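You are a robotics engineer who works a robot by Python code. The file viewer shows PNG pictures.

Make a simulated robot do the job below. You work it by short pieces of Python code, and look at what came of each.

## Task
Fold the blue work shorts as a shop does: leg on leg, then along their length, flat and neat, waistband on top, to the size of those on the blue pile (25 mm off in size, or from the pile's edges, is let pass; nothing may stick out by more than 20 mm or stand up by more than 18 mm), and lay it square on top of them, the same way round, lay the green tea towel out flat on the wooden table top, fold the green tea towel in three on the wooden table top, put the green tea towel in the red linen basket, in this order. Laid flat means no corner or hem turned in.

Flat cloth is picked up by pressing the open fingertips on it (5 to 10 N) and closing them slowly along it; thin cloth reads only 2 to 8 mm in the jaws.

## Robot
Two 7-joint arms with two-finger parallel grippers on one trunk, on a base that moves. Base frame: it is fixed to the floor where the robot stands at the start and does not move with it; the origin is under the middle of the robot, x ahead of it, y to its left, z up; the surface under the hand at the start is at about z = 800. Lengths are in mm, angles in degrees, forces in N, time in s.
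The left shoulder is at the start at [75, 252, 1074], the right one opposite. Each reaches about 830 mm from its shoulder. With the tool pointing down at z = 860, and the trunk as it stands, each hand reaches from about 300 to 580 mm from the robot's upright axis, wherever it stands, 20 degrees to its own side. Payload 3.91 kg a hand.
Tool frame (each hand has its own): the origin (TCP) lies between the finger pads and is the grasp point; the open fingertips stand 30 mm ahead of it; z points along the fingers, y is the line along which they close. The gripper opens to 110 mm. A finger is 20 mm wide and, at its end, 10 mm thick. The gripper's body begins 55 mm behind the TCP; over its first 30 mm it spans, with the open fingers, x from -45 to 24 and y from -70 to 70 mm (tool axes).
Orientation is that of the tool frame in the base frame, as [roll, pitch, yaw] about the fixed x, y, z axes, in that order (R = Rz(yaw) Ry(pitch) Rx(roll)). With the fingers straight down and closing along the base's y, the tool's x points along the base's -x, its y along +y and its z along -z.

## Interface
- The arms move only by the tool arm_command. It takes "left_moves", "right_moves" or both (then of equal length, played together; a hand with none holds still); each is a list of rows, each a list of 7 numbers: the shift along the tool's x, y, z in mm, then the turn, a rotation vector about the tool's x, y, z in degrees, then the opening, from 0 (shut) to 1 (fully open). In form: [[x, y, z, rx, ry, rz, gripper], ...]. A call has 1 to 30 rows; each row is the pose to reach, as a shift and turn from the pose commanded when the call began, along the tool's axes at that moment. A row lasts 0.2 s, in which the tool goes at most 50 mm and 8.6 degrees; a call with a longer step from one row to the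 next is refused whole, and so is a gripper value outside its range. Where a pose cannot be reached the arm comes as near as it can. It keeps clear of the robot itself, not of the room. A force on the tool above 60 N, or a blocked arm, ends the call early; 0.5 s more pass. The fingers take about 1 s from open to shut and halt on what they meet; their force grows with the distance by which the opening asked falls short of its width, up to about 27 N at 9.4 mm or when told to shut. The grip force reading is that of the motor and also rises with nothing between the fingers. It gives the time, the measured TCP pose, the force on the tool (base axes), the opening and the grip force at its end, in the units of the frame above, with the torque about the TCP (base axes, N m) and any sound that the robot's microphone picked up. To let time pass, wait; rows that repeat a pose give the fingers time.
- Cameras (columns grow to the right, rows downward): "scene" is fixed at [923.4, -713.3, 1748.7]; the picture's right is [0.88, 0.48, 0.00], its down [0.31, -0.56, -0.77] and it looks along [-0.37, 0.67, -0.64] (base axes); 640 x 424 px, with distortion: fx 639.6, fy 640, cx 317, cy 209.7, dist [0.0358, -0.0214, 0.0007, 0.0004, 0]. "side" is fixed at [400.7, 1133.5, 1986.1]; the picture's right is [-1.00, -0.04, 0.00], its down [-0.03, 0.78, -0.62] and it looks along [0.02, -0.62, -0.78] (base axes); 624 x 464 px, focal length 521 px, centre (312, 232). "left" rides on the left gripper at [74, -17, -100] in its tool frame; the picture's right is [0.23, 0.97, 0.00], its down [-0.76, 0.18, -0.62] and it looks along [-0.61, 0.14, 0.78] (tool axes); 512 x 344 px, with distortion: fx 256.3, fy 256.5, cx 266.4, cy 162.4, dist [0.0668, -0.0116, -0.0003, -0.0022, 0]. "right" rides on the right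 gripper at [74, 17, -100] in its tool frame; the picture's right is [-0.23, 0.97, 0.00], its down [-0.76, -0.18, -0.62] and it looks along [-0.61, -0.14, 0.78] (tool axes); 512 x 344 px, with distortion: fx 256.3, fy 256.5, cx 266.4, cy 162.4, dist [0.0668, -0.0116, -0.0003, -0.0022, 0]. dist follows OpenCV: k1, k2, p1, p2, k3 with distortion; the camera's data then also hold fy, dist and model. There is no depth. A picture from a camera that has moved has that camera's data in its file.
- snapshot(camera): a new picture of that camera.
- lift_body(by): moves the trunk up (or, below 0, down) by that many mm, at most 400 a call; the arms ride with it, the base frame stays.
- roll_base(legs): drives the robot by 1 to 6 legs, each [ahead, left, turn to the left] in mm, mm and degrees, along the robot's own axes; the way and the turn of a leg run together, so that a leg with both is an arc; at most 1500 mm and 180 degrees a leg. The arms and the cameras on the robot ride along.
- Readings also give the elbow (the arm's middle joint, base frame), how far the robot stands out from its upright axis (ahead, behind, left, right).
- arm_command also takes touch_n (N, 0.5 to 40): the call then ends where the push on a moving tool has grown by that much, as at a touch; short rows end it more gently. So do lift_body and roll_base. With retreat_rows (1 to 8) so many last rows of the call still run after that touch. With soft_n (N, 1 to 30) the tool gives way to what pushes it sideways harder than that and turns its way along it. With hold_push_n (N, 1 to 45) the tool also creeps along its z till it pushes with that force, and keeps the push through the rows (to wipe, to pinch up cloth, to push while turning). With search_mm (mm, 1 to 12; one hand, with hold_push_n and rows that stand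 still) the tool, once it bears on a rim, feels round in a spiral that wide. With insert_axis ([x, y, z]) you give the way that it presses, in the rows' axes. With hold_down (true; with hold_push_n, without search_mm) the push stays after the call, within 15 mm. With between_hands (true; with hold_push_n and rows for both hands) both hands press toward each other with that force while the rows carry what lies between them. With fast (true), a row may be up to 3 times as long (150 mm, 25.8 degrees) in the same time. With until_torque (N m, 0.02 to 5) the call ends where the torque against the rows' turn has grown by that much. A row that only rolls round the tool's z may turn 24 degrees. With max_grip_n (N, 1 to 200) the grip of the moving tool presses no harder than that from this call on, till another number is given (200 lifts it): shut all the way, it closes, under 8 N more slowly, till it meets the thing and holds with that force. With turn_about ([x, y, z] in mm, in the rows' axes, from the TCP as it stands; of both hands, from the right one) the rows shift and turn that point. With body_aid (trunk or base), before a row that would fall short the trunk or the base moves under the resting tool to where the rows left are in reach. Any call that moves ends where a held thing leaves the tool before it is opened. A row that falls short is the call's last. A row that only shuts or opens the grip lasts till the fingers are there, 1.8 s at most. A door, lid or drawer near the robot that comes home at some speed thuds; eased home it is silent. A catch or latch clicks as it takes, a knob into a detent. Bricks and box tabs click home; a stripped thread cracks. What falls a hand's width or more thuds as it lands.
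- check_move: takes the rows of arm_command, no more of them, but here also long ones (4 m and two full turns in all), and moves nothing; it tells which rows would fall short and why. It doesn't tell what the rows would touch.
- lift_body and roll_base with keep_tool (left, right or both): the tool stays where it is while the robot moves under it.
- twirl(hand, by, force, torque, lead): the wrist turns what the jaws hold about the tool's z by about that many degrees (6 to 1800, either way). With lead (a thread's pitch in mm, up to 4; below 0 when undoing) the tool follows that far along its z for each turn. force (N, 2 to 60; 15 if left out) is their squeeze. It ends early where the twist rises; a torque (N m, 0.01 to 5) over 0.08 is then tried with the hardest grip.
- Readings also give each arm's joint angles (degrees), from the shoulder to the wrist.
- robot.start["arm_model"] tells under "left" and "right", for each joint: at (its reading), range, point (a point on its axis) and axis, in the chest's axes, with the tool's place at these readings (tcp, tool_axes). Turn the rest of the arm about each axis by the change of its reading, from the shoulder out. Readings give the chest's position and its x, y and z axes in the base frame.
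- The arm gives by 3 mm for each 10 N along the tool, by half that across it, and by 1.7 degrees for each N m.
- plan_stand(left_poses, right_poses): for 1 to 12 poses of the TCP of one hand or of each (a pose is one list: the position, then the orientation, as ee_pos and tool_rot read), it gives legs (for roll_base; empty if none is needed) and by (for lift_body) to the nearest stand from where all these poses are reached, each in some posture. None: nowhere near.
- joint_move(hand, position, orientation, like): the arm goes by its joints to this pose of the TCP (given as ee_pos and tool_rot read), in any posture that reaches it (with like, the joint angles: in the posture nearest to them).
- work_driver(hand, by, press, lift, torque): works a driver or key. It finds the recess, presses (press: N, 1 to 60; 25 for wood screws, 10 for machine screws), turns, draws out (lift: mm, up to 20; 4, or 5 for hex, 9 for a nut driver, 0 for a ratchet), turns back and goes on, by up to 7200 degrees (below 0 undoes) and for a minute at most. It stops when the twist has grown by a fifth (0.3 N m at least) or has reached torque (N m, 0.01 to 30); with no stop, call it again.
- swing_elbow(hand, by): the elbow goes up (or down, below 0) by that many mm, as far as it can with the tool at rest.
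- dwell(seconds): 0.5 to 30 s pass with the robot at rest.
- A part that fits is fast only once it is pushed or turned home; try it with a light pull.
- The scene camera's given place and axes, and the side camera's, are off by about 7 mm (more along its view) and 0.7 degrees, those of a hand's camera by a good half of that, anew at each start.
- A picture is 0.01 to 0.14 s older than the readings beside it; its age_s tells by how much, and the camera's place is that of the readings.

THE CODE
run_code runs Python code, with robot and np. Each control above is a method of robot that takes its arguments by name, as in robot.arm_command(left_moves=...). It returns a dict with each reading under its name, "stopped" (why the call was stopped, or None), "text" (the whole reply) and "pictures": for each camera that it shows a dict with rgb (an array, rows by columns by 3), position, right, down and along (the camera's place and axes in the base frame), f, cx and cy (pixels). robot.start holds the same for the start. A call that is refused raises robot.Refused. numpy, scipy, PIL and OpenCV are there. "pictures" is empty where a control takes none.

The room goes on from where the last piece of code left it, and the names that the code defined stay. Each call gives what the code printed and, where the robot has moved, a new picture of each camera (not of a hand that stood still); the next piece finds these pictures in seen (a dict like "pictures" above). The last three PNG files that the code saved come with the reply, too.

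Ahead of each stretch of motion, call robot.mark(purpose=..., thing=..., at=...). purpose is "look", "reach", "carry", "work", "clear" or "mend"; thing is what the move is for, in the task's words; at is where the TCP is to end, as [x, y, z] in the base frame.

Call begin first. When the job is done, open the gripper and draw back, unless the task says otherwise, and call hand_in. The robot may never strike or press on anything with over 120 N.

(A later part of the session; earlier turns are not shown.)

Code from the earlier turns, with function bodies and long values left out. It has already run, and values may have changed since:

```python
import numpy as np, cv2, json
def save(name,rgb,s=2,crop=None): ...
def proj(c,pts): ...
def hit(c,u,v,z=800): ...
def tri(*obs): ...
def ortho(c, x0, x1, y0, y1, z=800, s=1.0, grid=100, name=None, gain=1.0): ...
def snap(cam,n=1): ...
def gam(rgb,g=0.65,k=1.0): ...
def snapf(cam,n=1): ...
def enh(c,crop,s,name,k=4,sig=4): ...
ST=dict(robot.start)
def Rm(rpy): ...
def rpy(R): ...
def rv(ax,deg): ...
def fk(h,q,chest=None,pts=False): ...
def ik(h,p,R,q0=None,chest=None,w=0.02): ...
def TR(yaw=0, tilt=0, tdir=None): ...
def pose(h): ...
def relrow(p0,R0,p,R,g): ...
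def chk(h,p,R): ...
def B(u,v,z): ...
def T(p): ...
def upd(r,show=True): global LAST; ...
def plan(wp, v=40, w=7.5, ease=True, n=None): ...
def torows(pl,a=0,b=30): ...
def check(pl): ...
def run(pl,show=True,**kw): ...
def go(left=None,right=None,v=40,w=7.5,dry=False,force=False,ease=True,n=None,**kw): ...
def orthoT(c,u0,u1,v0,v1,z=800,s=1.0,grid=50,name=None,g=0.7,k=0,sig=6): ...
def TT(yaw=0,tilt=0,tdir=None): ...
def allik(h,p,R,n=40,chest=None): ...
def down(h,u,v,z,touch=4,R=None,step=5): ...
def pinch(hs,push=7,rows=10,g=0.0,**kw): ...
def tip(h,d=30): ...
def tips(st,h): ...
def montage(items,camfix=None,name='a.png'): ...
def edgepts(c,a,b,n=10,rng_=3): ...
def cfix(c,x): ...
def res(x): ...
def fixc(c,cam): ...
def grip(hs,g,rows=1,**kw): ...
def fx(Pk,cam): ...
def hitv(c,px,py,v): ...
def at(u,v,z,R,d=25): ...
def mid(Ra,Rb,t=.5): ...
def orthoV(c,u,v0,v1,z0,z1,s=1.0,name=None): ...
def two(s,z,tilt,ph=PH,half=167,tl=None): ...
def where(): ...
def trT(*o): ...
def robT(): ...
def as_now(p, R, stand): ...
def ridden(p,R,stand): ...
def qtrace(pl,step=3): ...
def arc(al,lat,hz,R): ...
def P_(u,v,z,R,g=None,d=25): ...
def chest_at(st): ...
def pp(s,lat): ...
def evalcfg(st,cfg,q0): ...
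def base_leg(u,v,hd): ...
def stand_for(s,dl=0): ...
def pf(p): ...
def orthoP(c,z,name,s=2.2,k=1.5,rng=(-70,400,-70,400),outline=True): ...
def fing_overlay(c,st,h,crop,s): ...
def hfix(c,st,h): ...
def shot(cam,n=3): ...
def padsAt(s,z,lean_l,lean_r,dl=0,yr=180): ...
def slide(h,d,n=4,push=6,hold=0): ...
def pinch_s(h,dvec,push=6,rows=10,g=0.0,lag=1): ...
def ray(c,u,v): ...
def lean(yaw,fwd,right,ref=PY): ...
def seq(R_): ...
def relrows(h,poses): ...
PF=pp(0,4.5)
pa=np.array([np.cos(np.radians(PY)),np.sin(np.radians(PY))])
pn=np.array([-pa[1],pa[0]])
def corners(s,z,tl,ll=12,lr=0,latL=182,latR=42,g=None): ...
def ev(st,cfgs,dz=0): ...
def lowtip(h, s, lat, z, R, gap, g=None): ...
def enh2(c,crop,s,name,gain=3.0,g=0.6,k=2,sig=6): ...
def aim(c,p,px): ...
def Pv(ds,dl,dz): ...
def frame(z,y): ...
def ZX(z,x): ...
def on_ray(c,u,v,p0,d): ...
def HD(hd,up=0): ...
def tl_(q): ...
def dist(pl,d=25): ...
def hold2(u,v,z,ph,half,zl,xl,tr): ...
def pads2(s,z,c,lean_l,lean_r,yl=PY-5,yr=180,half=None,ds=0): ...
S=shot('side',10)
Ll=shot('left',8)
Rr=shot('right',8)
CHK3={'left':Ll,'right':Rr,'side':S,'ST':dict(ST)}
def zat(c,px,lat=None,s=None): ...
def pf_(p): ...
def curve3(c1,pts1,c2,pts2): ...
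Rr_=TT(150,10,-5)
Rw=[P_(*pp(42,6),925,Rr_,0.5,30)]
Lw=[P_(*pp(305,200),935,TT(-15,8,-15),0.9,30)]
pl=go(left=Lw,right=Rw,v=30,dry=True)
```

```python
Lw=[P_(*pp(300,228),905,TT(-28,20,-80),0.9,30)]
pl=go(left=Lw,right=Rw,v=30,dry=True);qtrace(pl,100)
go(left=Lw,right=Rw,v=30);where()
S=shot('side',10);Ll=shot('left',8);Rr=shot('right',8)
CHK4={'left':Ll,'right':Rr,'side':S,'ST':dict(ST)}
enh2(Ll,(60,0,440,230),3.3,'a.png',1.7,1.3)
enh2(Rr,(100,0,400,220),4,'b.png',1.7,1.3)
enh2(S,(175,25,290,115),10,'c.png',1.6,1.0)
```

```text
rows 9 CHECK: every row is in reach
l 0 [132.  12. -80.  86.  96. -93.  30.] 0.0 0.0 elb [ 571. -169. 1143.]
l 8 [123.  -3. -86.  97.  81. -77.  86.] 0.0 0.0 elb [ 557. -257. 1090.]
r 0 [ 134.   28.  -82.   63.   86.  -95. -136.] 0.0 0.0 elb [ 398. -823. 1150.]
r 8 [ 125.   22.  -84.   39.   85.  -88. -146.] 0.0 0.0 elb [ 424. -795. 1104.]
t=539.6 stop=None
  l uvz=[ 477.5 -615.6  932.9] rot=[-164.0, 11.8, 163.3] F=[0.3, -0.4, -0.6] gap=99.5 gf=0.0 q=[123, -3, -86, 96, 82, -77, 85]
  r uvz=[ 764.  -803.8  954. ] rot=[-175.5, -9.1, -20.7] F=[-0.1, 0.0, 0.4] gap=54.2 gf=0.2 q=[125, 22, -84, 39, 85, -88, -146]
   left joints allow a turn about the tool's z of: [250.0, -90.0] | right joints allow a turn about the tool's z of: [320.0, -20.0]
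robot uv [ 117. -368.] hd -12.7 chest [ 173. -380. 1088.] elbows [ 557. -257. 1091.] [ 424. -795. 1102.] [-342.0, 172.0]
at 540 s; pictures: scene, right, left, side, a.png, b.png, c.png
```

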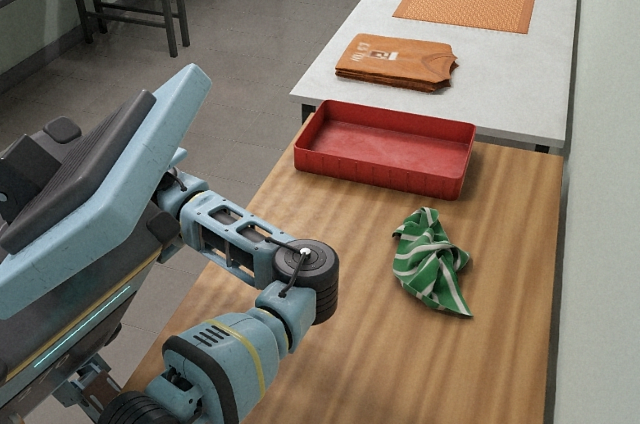

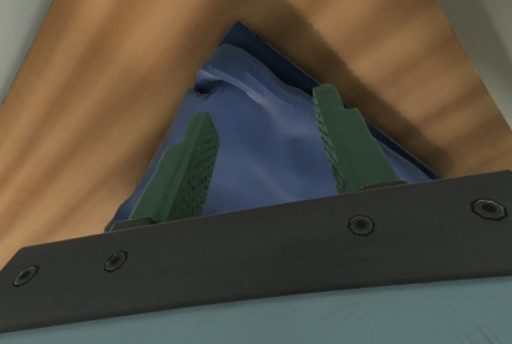

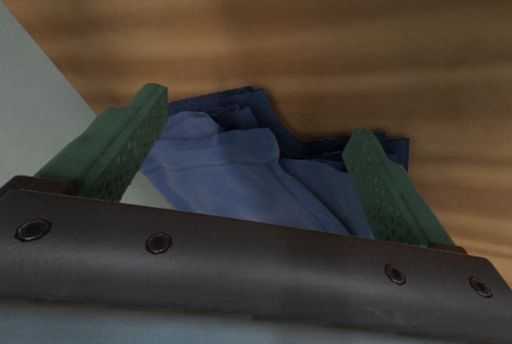

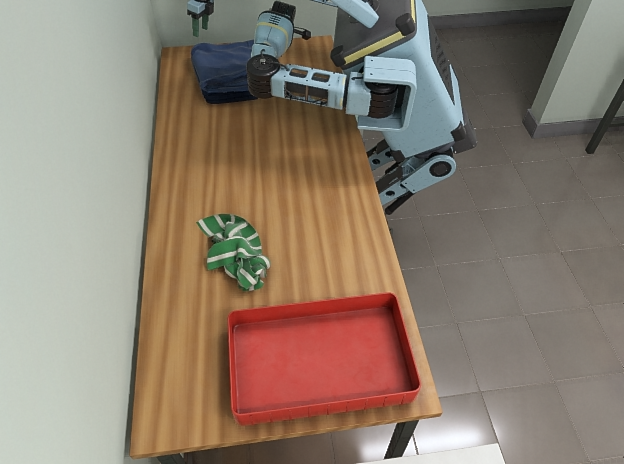

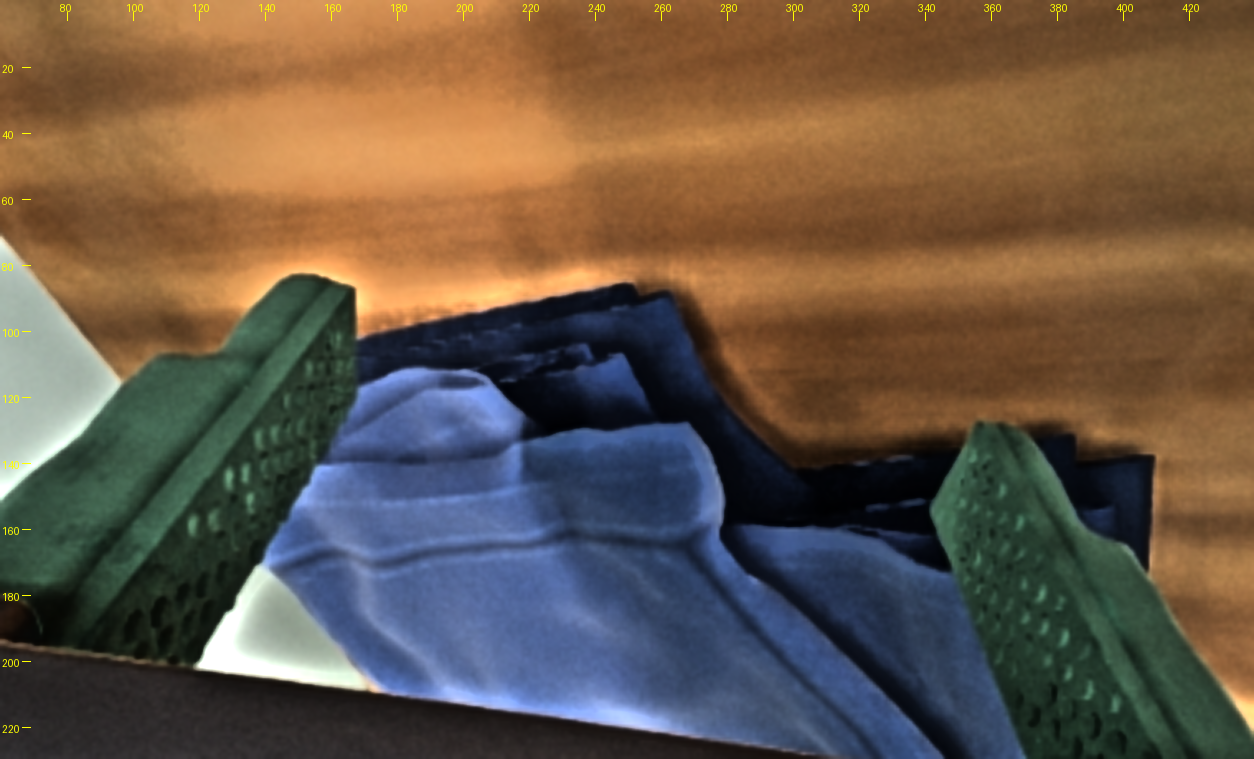

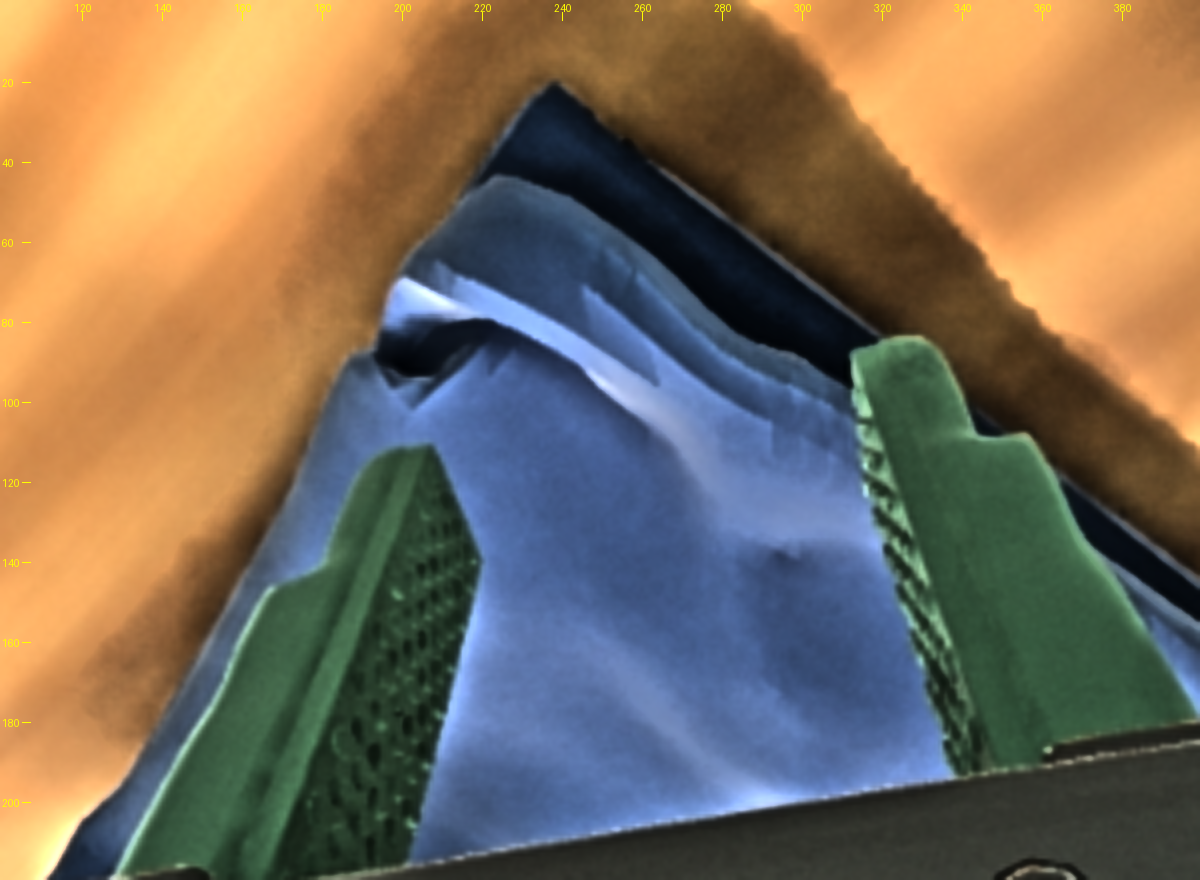

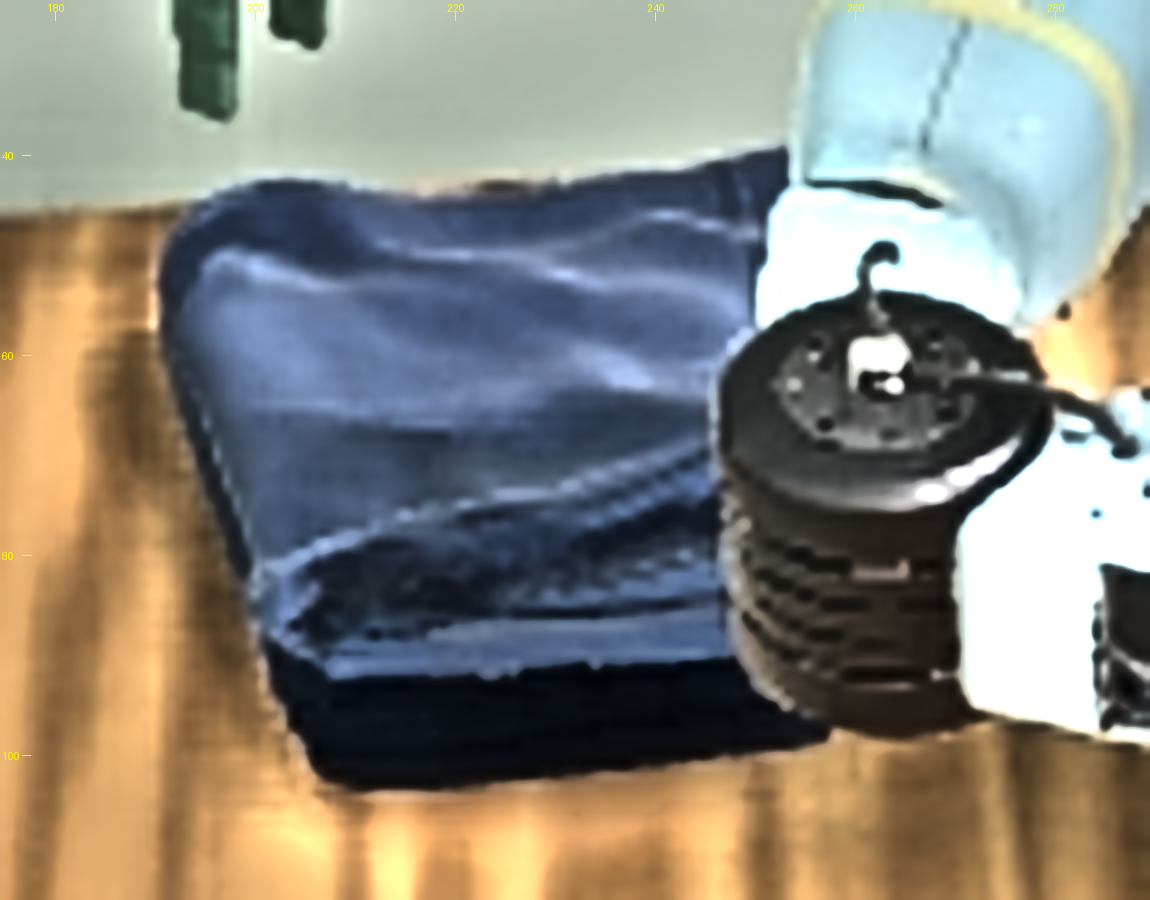

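```python
crest=[(200,66),(215,68),(235,76),(255,88),(275,105),(300,120)]
for r in curve3(S,[(192,47),(196,44),(202,42.5),(208,43.3),(214,44.3)],Rr,crest): print('crest',r)
R3=CHK3['right'];L3=CHK3['left']
print('dent',pf(B(*trT((Rr,298,138),(R3,316,59))[0])),trT((Rr,298,138),(R3,316,59))[1])
print('pocket',pf(B(*trT((Rr,202,101),(R3,256,15))[0])),trT((Rr,202,101),(R3,256,15))[1])
for a,b,nm in(((266,161),(140,73),'wb seam corner'),((268,128),(113,54),'upper wb corner'),((206,113),(80,75),'lower wb corner'),((263,88),(104,33),'pile corner')):
    q=trT((Ll,*a),(L3,*b));print(nm,pf(B(*q[0])),q[1])
for r in curve3(Ll,[(160,169),(180,170),(200,166),(230,161)],R3,[(305,198),(330,178),(355,160),(374,145)]): print('wb seam',r)
```

```text
crest (array([  5.,  17., 876.]), 0.0)
crest (array([ 22.,  10., 881.]), 0.2)
crest (array([ 45.,   9., 883.]), 0.1)
crest (array([ 67.,   8., 875.]), 0.1)
crest (array([ 81.,  10., 866.]), 7.6)
dent [ 84.  26. 858.] [1.8, 1.8]
pocket [  7.  46. 871.] [0.9, 0.9]
wb seam corner [224. 179. 844.] [6.8, 6.8]
upper wb corner [254. 188. 838.] [0.9, 0.9]
lower wb corner [283. 134. 838.] [1.4, 1.4]
pile corner [277. 181. 803.] [1.1, 1.1]
wb seam (array([224.,  33., 848.]), 9.8)
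wb seam (array([218.,  44., 842.]), 0.2)
wb seam (array([220.,  79., 841.]), 0.3)
wb seam (array([222., 124., 840.]), 0.0)
at 540 s; pictures: none, as the robot has not moved
```

```python
Rr_=TT(99,8,-25)
pA=P_(*pp(40,19),898,Rr_,0.2,30);pB=P_(*pp(40,2),842,Rr_,0.2,30)
go(right=[pA,pB],dry=True)
robot.mark(purpose='work',thing='blue work shorts',at=pB[0].tolist())
go(right=[pA],v=25)
go(right=[pB],n=12,ease=False,touch_n=6)
print(pf(tip('right')))
S=shot('side',8);Rr=shot('right',6)
enh2(Rr,(100,0,400,220),4,'b.png',1.7,1.3)
enh2(S,(175,25,290,115),10,'c.png',1.6,1.0)
```

```text
rows 10 CHECK: every row is in reach
t=541.9 stop=None
  l uvz=[ 477.5 -615.4  932.9] rot=[-164.0, 11.8, 163.3] F=[0.1, -0.7, -0.6] gap=99.5 gf=0.1 q=[123, -3, -86, 96, 82, -77, 85]
  r uvz=[ 764.3 -790.2  928.2] rot=[-173.2, -4.7, -71.5] F=[-0.3, 0.3, 0.7] gap=23.6 gf=0.0 q=[123, 20, -86, 39, 83, -88, -93]
   right joints allow a turn about the tool's z of: [260.0, -80.0]
t=545.0 stop=None
  l uvz=[ 477.4 -615.2  933.1] rot=[-164.0, 11.8, 163.3] F=[0.2, -0.5, -0.5] gap=99.5 gf=0.1 q=[123, -3, -86, 96, 82, -77, 85]
  r uvz=[ 767.2 -805.8  872.5] rot=[-173.5, -4.1, -71.7] F=[-0.9, 0.0, 3.7] gap=22.3 gf=0.1 q=[118, 18, -85, 32, 82, -83, -97]
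   right joints allow a turn about the tool's z of: [270.0, -70.0]
[ 40.   3. 843.]
at 545 s; pictures: scene, right, side, b.png, c.png
```

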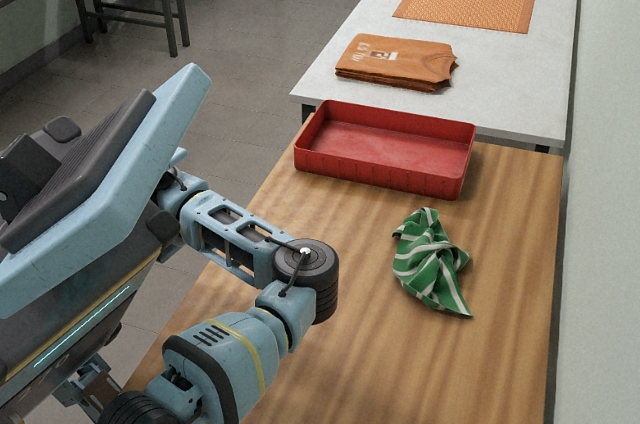

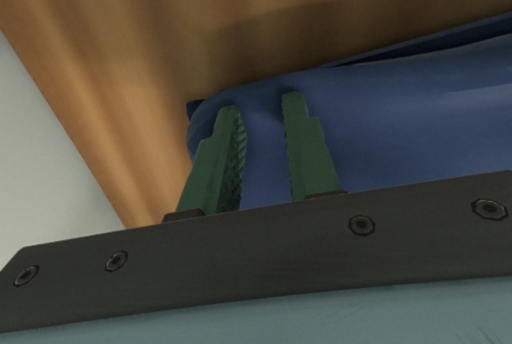

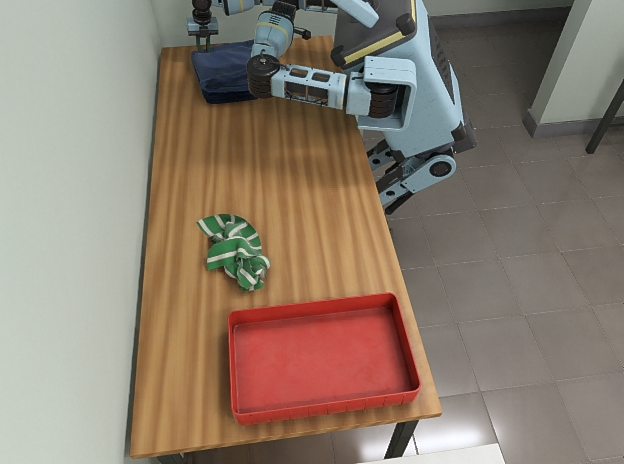

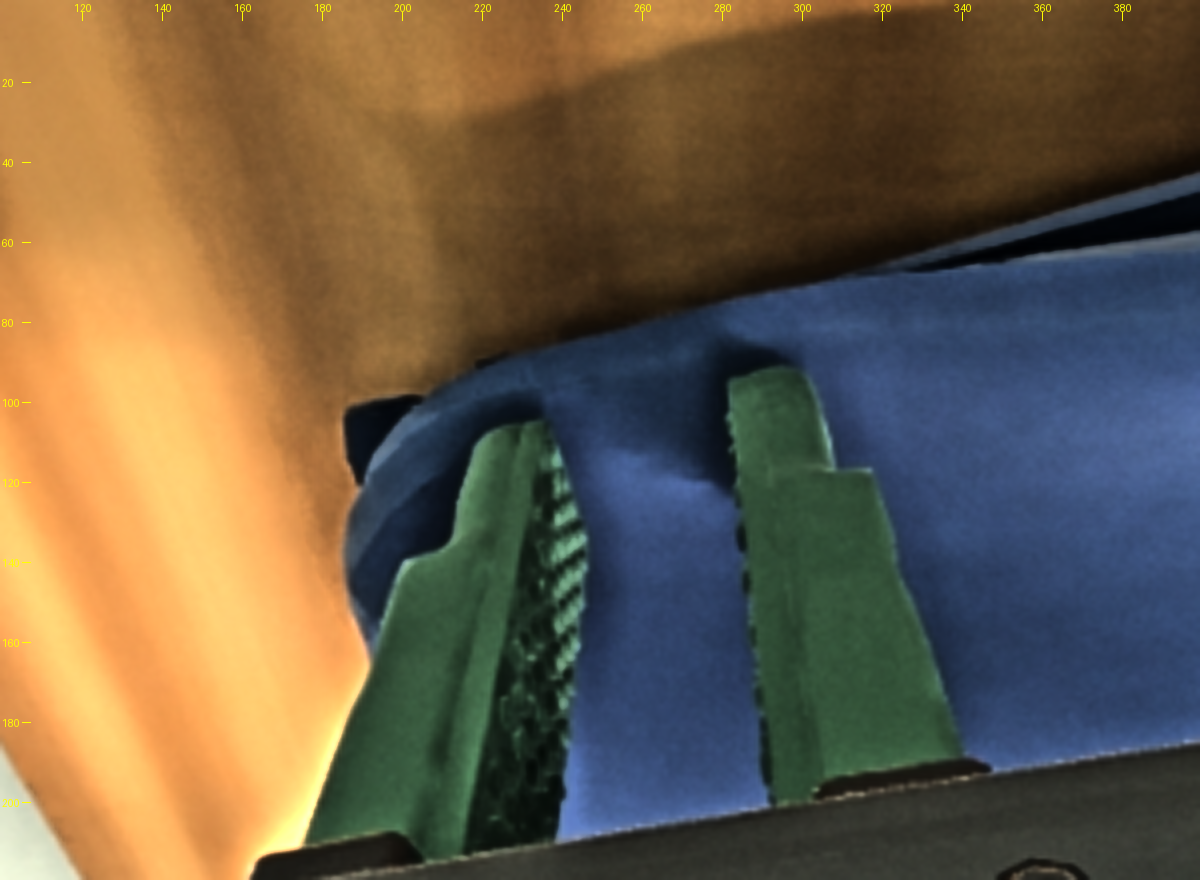

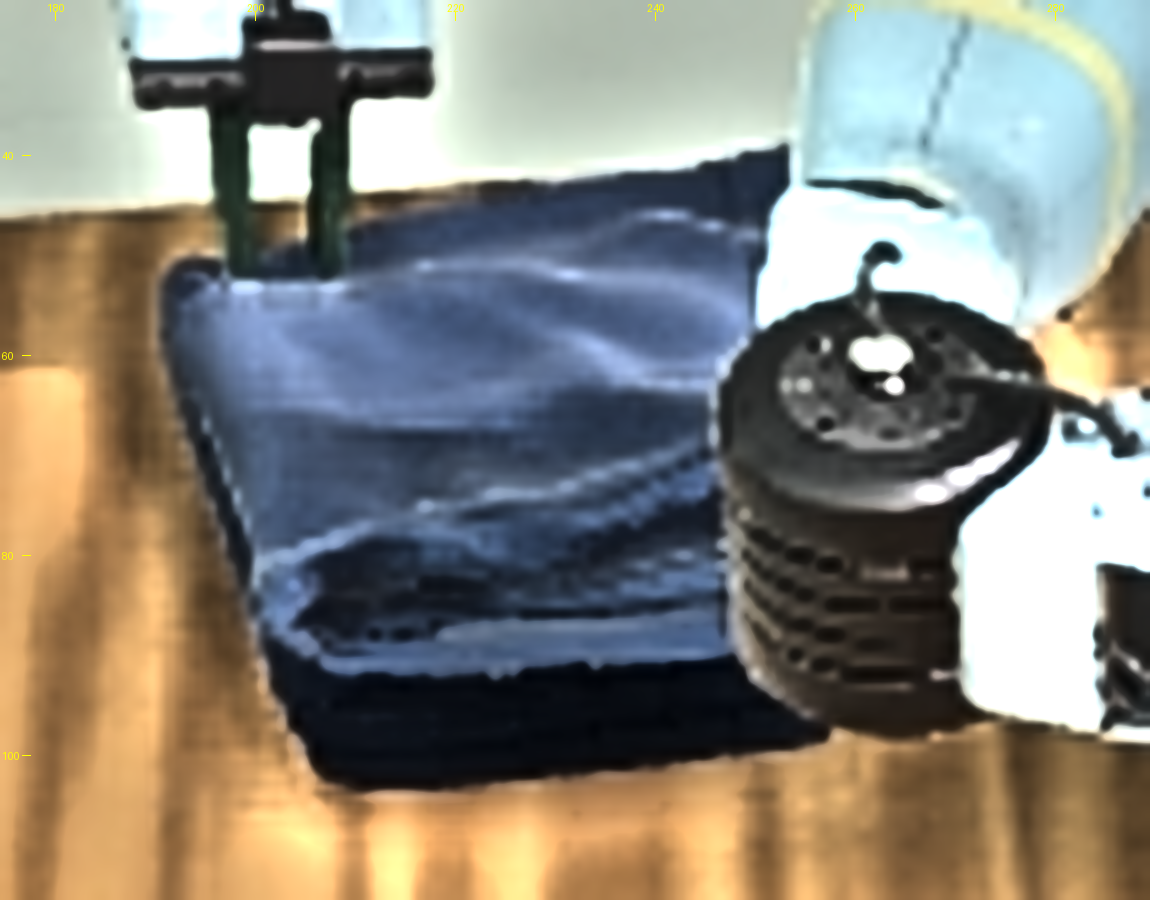

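```python
go(right=[P_(*pp(40,2),832,Rr_,0.2,30)],n=4,ease=False,touch_n=5)
print(pf(tip('right')))
robot.mark(purpose='clear',thing='blue work shorts',at=P_(*pp(45,8),930,Rr_,0.2,30)[0].tolist())
go(right=[P_(*pp(42,2),870,Rr_,0.2,30),P_(*pp(50,14),930,TT(110,10,-15),0.5,30)],v=18)
S=shot('side',10);Rr=shot('right',8)
enh2(Rr,(100,0,400,220),4,'b.png',1.7,1.3)
enh2(S,(175,25,290,115),10,'c.png',1.6,1.0)
```

```text
t=546.3 stop=stopped in row 4 (right hand): the force on the tool changed by as much as was asked; the commanded pose now lies on the row's line, as far along as the tool got
  l uvz=[ 477.1 -615.3  933.1] rot=[-164.0, 11.8, 163.3] F=[-0.1, -0.6, -0.9] gap=99.5 gf=0.0 q=[123, -3, -86, 96, 82, -77, 85]
  r uvz=[ 766.9 -805.6  872.1] rot=[-173.3, -4.6, -71.7] F=[-0.8, 0.3, 4.5] gap=22.3 gf=0.0 q=[118, 18, -85, 33, 81, -83, -96]
   right joints allow a turn about the tool's z of: [270.0, -70.0] | stopped in row 4 (right hand): the force on the tool changed by as much as was asked; the commanded pose now lies on the row's line, as far along as the tool got
[ 40.   3. 842.]
t=548.0 stop=None
  l uvz=[ 477.6 -615.4  933. ] rot=[-164.0, 11.8, 163.3] F=[0.0, -0.5, -0.8] gap=99.5 gf=0.0 q=[123, -3, -86, 96, 82, -77, 85]
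  r uvz=[ 753.7 -797.4  958. ] rot=[-171.7, -5.6, -60.4] F=[0.2, -0.1, 0.4] gap=54.6 gf=0.1 q=[124, 25, -81, 47, 81, -90, -102]
   right joints allow a turn about the tool's z of: [270.0, -70.0]
at 548 s; pictures: scene, right, side, b.png, c.png
```

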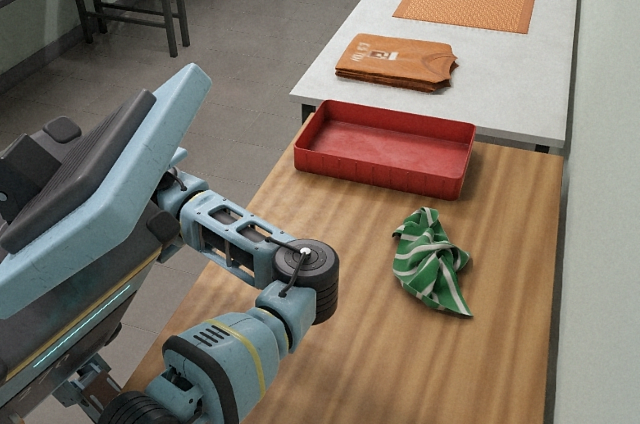

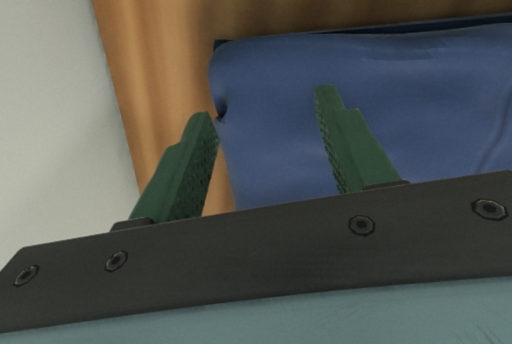

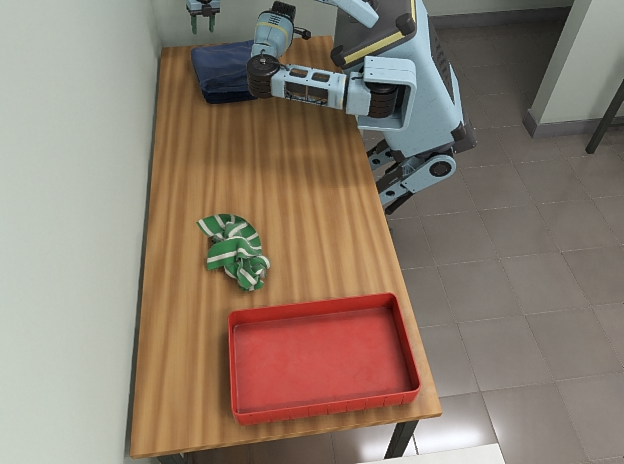

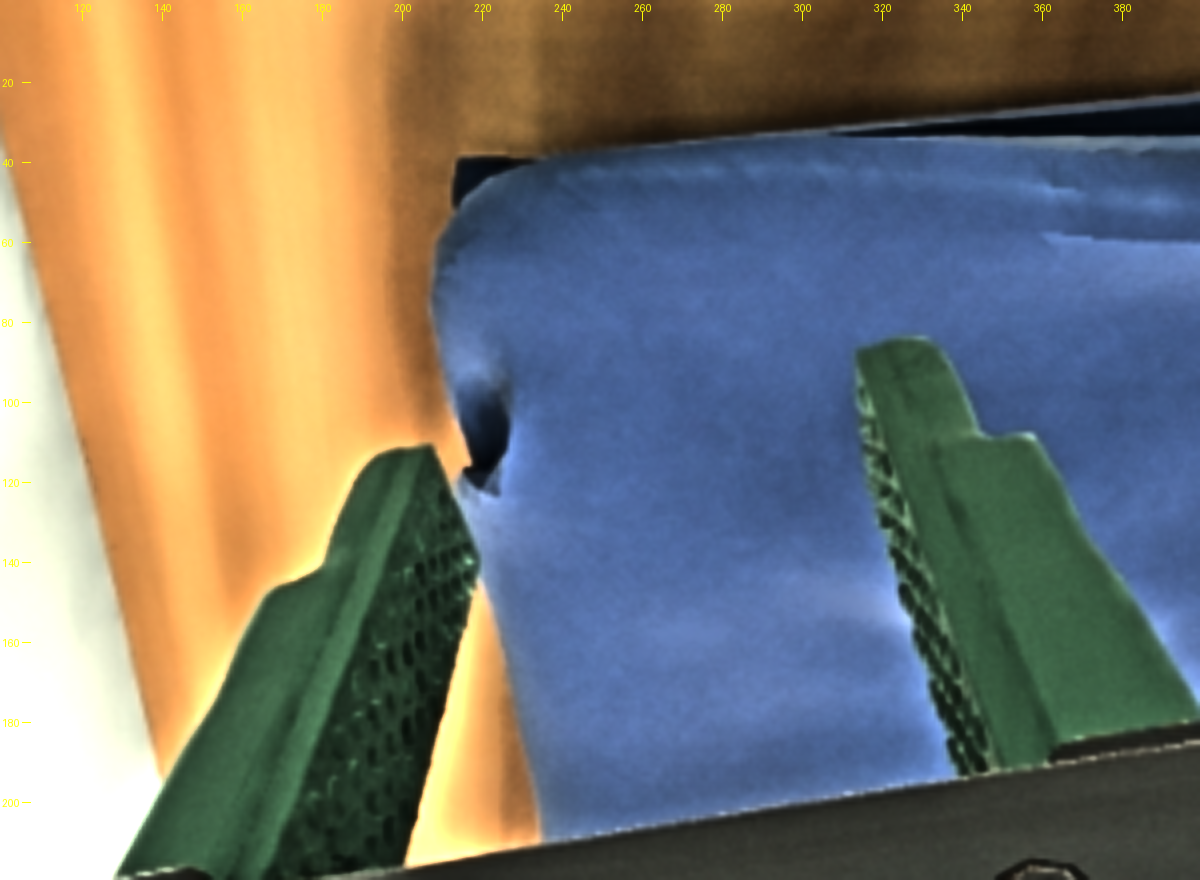

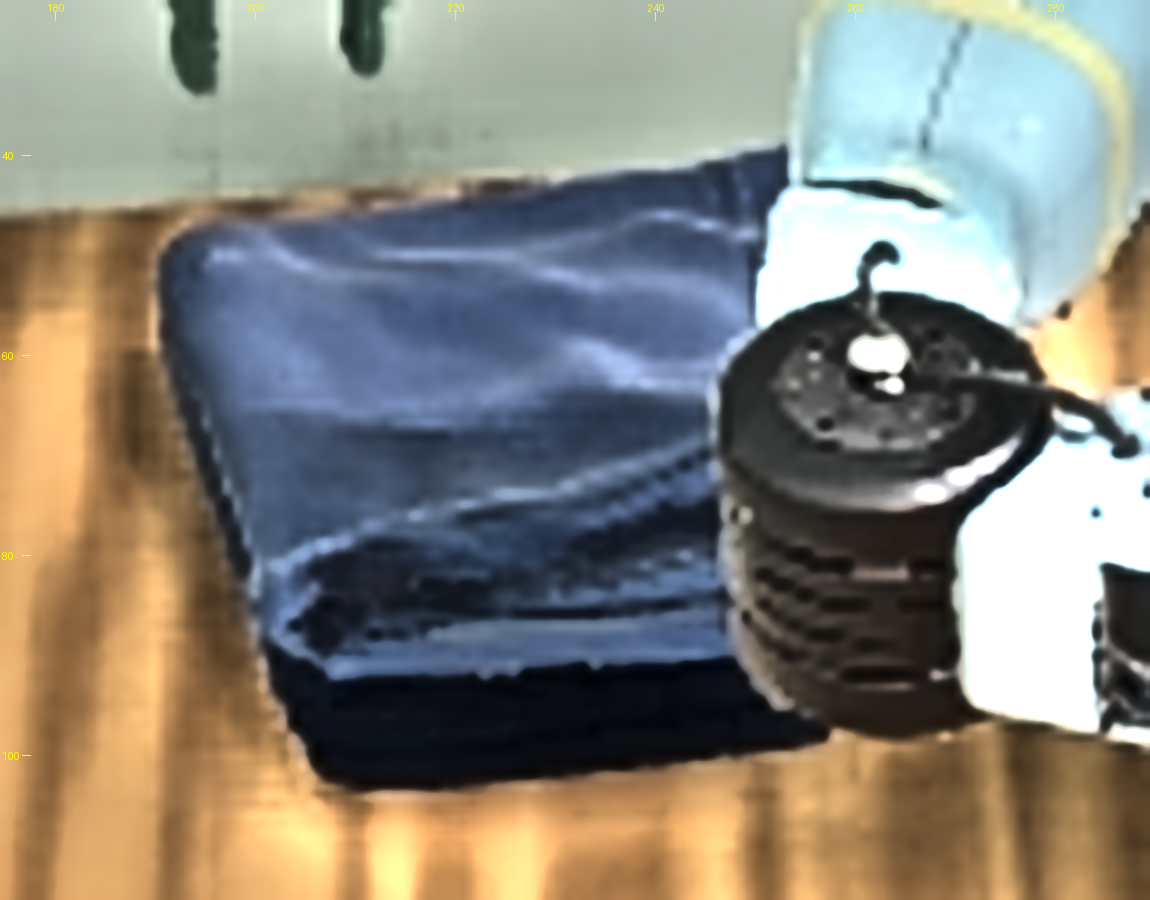

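```python
RPRESS={'side':S,'right':Rr}
for px in((196,46.8),(205,46),(220,44.6),(240,41.5)): print('right edge',px,[zat(S,px,lat) for lat in(-8,0,10,25)])
cl=[(312,135),(300,147),(275,140),(250,131),(220,118),(190,104)]
for r in curve3(S,[(203,80.5),(208,78),(215,76),(225,74),(235,72.3)],L3,cl): print('left crest',r)
for px in((203,80.5),(208,78),(215,76),(225,74),(235,72.3),(245,68)): print(px,[zat(S,px,lat) for lat in(200,215,230)])
for px in((298,148),(275,140),(250,131),(220,118)): print('L3',px,[zat(L3,px,lat) for lat in(200,215,230)])
orthoP(Rr,852,'a.png',s=3,rng=(-50,260,-60,200))
```

```text
right edge (196, 46.8) [array([ 21.,  -8., 859.]), array([ 20.,   0., 864.]), array([ 20.,  10., 870.]), array([ 19.,  25., 879.])]
right edge (205, 46) [array([ 55.,  -9., 856.]), array([ 55.,  -0., 861.]), array([ 54.,  10., 867.]), array([ 53.,  25., 876.])]
right edge (220, 44.6) [array([113.,  -9., 852.]), array([112.,  -0., 857.]), array([111.,  10., 863.]), array([110.,  25., 872.])]
right edge (240, 41.5) [array([192.,  -8., 852.]), array([191.,   1., 857.]), array([190.,  11., 863.]), array([187.,  26., 872.])]
left crest (array([ 11., 223., 863.]), 0.1)
left crest (array([ 28., 251., 889.]), 0.0)
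left crest (array([ 56., 216., 869.]), 0.2)
left crest (array([ 94., 203., 861.]), 0.2)
left crest (array([132., 194., 855.]), 0.3)
(203, 80.5) [array([ 12., 200., 848.]), array([ 12., 215., 858.]), array([ 11., 230., 868.])]
(208, 78) [array([ 32., 201., 855.]), array([ 31., 216., 865.]), array([ 30., 230., 875.])]
(215, 76) [array([ 58., 200., 858.]), array([ 56., 215., 868.]), array([ 55., 230., 878.])]
(225, 74) [array([ 94., 200., 859.]), array([ 93., 215., 869.]), array([ 91., 230., 879.])]
(235, 72.3) [array([131., 200., 859.]), array([130., 215., 869.]), array([128., 230., 879.])]
(245, 68) [array([170., 201., 870.]), array([167., 216., 880.]), array([165., 229., 889.])]
L3 (298, 148) [array([ -4., 200., 837.]), array([  9., 215., 857.]), array([ 21., 230., 877.])]
L3 (275, 140) [array([ 38., 200., 847.]), array([ 48., 215., 866.]), array([ 57., 230., 885.])]
L3 (250, 131) [array([ 79., 200., 856.]), array([ 86., 215., 874.]), array([ 92., 230., 892.])]
L3 (220, 118) [array([122., 200., 861.]), array([126., 215., 879.]), array([130., 230., 897.])]
at 548 s; pictures: a.png
```

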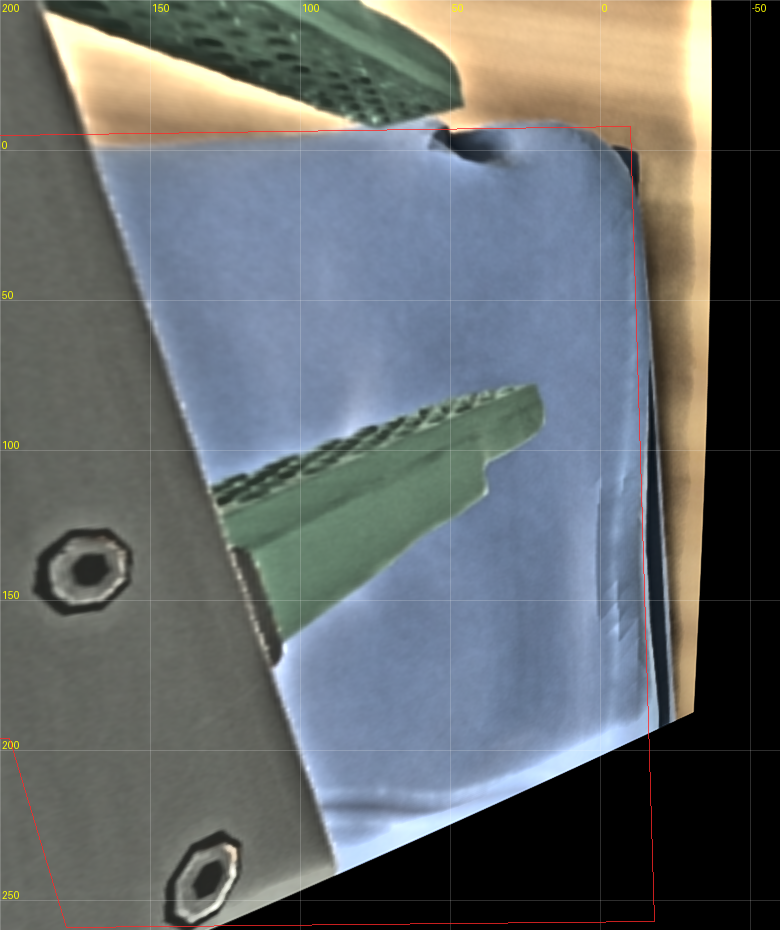

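```python
Rl=TT(-81,14,-62)
pA=P_(*pp(42,212),895,Rl,0.2,30);pB=P_(*pp(42,236),843,Rl,0.2,30)
Lm=P_(*pp(170,235),935,TT(-55,17,-72),0.4,30)
Rw=[P_(*pp(110,-5),990,TT(150,12,0),0.9,30)]
pl=go(left=[Lm,pA,pB],right=Rw,dry=True);qtrace(pl,100)
robot.mark(purpose='work',thing='blue work shorts',at=pB[0].tolist())
go(left=[Lm,pA],right=Rw,v=32)
go(left=[pB],n=12,ease=False,touch_n=6)
print(pf(tip('left')))
S=shot('side',8);Rr=shot('right',6);Ll=shot('left',6)
enh2(Ll,(100,0,420,220),3.6,'a.png',1.7,1.3)
enh2(Rr,(100,0,420,220),3.6,'b.png',1.7,1.3)
```

```text
Traceback (most recent call last):
  File "code227", line 5, in <module>
    pl=go(left=[Lm,pA,pB],right=Rw,dry=True);qtrace(pl,100)
  File "code7", line 71, in go
    pl=plan(wp,v,w,ease,n); t=check(pl)
  File "code7", line 31, in plan
    dur=[max(max(np.linalg.norm(full[h][i+1][0]-full[h][i][0])/v,np.degrees(Rot.from_matrix(full[h][i][1].T@full[h][i+1][1]).magnitude())/w,.3) for h in hs) for i in range(K)]
         ~~~^^^^^^^^^^^^^^^^^^^^^^^^^^^^^^^^^^^^^^^^^^^^^^^^^^^^^^^^^^^^^^^^^^^^^^^^^^^^^^^^^^^^^^^^^^^^^^^^^^^^^^^^^^^^^^^^^^^^^^^^^^^^^^^^^^^^^^^^^^^^^^^^
  File "code7", line 31, in <genexpr>
    dur=[max(max(np.linalg.norm(full[h][i+1][0]-full[h][i][0])/v,np.degrees(Rot.from_matrix(full[h][i][1].T@full[h][i+1][1]).magnitude())/w,.3) for h in hs) for i in range(K)]
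                                ~~~~~~~^^^^^
IndexError: list index out of range
at 548 s; pictures: none, as the robot has not moved
```

```python
Rw=[P_(*pp(80,0),965,TT(128,11,-8),0.7,30),P_(*pp(115,-10),995,TT(146,12,0),0.9,30)]
pl=go(left=[Lm,pA],right=Rw,v=32,dry=True);qtrace(pl,100)
robot.mark(purpose='work',thing='blue work shorts',at=pB[0].tolist())
go(left=[Lm,pA],right=Rw,v=32)
go(left=[pB],n=12,ease=False,touch_n=6)
print(pf(tip('left')))
S=shot('side',8);Rr=shot('right',6);Ll=shot('left',6)
enh2(Ll,(100,0,420,220),3.6,'a.png',1.7,1.3)
enh2(Rr,(100,0,420,220),3.6,'b.png',1.7,1.3)
```

```text
rows 10 CHECK: every row is in reach
l 0 [124.  -2. -86.  96.  83. -77.  82.] 0.0 0.0 elb [ 558. -253. 1094.]
l 9 [123. -11. -86.  37.  89. -80. -20.] 0.0 0.0 elb [ 536. -300. 1090.]
r 0 [ 124.   25.  -81.   47.   81.  -90. -103.] 0.0 0.0 elb [ 415. -810. 1100.]
r 9 [ 129.   39.  -79.   65.   86.  -95. -133.] 0.0 0.0 elb [ 360. -872. 1120.]
t=550.4 stop=None
  l uvz=[ 732.1 -595.6  923.8] rot=[175.3, 13.4, 108.1] F=[0.6, 0.2, -0.5] gap=23.6 gf=0.1 q=[122, -11, -84, 38, 87, -80, -20]
  r uvz=[ 692.2 -831.6 1024.3] rot=[-173.3, -10.0, -25.1] F=[0.3, 0.6, 0.2] gap=97.7 gf=0.1 q=[129, 39, -79, 66, 86, -95, -132]
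   left joints allow a turn about the tool's z of: [150.0, -190.0] | right joints allow a turn about the tool's z of: [300.0, -40.0]
t=553.2 stop=None
  l uvz=[ 728.8 -570.5  873. ] rot=[175.4, 13.0, 108.2] F=[0.6, -0.4, 0.3] gap=20.5 gf=0.0 q=[119, -4, -89, 49, 86, -76, -15]
  r uvz=[ 692.3 -831.4 1024.2] rot=[-173.4, -9.9, -25.2] F=[0.1, 0.2, 0.6] gap=97.7 gf=0.0 q=[129, 39, -79, 65, 86, -95, -132]
   left joints allow a turn about the tool's z of: [150.0, -190.0]
[ 42. 237. 844.]
at 553 s; pictures: scene, right, left, side, a.png, b.png
```

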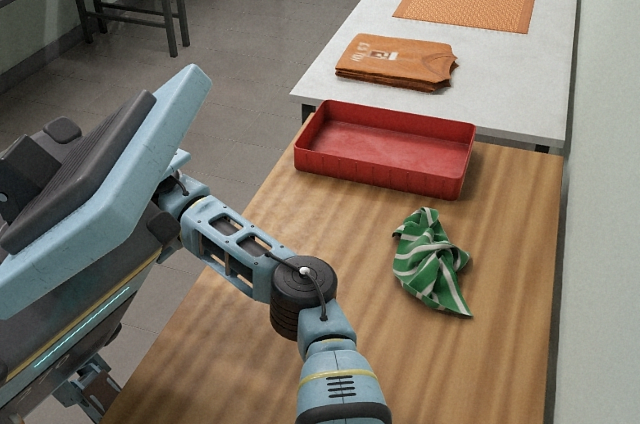

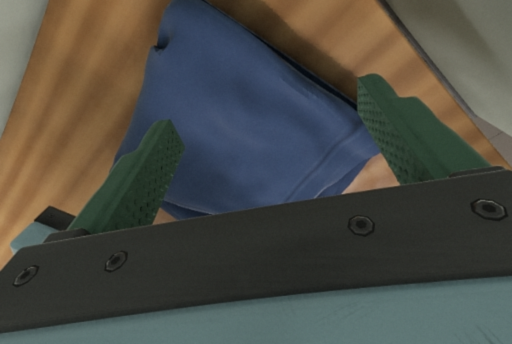

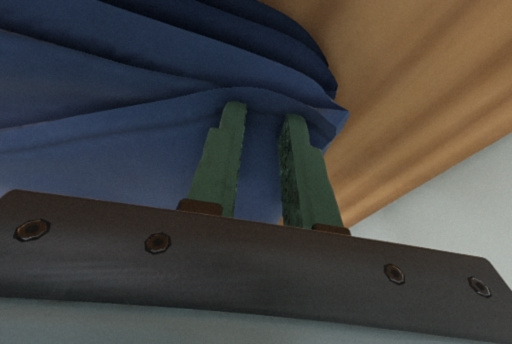

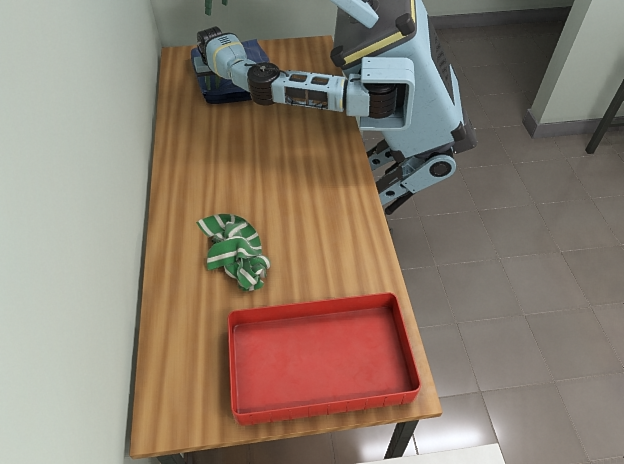

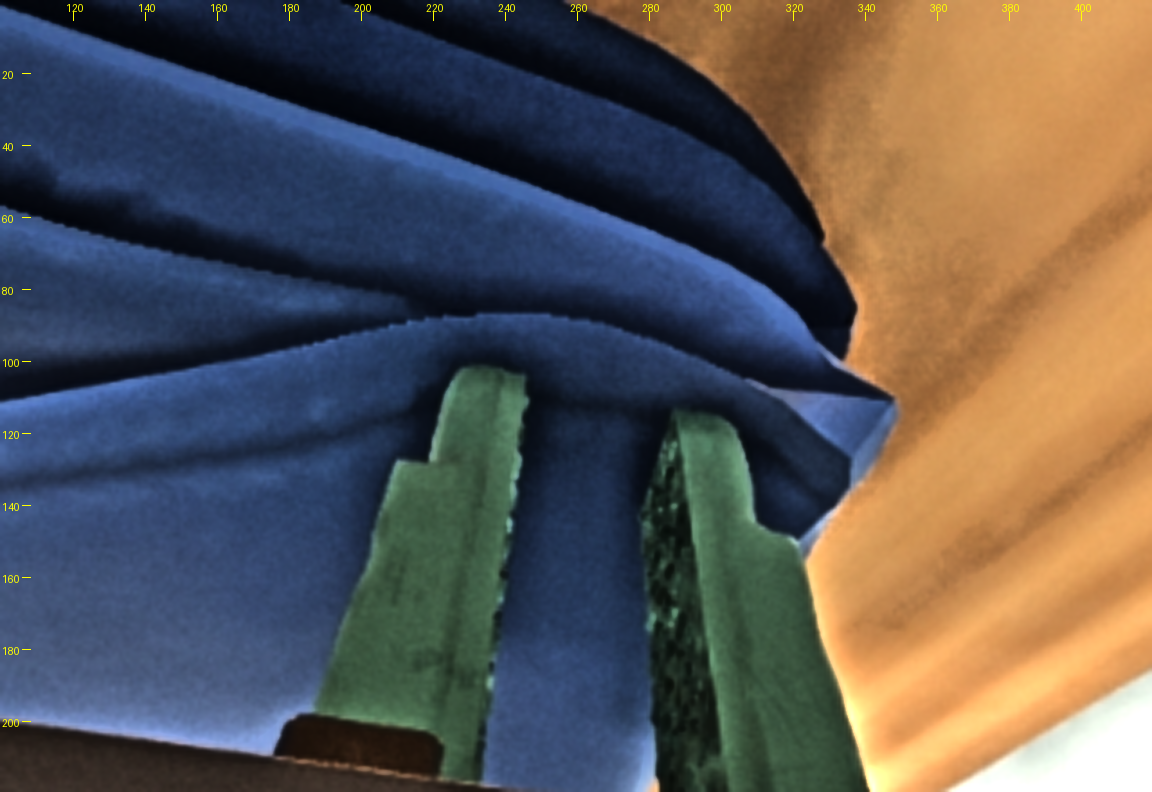

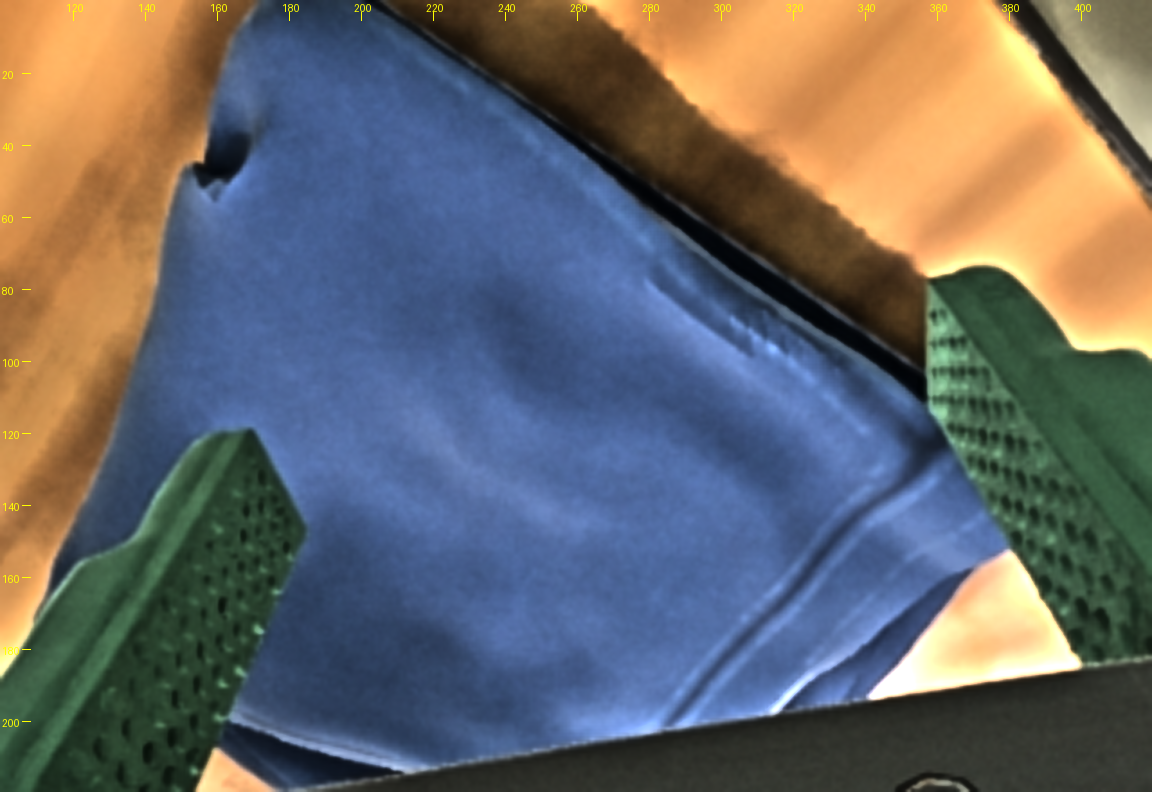

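```python
go(left=[P_(*pp(42,240),828,Rl,0.2,30)],n=5,ease=False,touch_n=6)
print(pf(tip('left')))
robot.mark(purpose='clear',thing='blue work shorts',at=P_(*pp(110,300),960,Rl,0.9,30)[0].tolist())
go(left=[P_(*pp(43,243),875,Rl,0.2,30),P_(*pp(105,300),955,TT(-72,12,-68),0.9,30)],v=25)
S=shot('side',10);Rr=shot('right',6);Ll=shot('left',8)
CHK5={'left':Ll,'right':Rr,'side':S,'ST':dict(ST)}
enh2(Ll,(40,0,420,230),3.2,'a.png',1.7,1.3)
orthoP(Ll,848,'b.png',s=2.2)
enh2(S,(175,25,290,115),10,'c.png',1.6,1.0)
```

```text
t=554.5 stop=stopped in row 4 (left hand): the force on the tool changed by as much as was asked; the commanded pose now lies on the row's line, as far along as the tool got
  l uvz=[ 728.5 -569.8  870.4] rot=[175.4, 13.1, 108.2] F=[1.0, -1.2, 2.2] gap=20.5 gf=0.0 q=[118, -4, -88, 50, 86, -76, -15]
  r uvz=[ 692.1 -831.4 1024.3] rot=[-173.4, -9.9, -25.2] F=[-0.2, -0.3, 0.5] gap=97.7 gf=0.0 q=[129, 39, -79, 65, 86, -95, -132]
   left joints allow a turn about the tool's z of: [150.0, -190.0] | stopped in row 4 (left hand): the force on the tool changed by as much as was asked; the commanded pose now lies on the row's line, as far along as the tool got
[ 42. 237. 841.]
t=556.5 stop=None
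  l uvz=[ 658.5 -517.6  983.3] rot=[179.1, 12.1, 117.5] F=[0.5, -0.3, -0.4] gap=98.9 gf=0.0 q=[128, 10, -83, 79, 92, -87, 10]
  r uvz=[ 692.5 -831.6 1024.3] rot=[-173.3, -9.9, -25.2] F=[-0.1, 0.3, 0.2] gap=97.7 gf=0.1 q=[129, 39, -79, 65, 86, -95, -132]
   left joints allow a turn about the tool's z of: [180.0, -160.0]
at 557 s; pictures: scene, left, side, a.png, b.png, c.png
```

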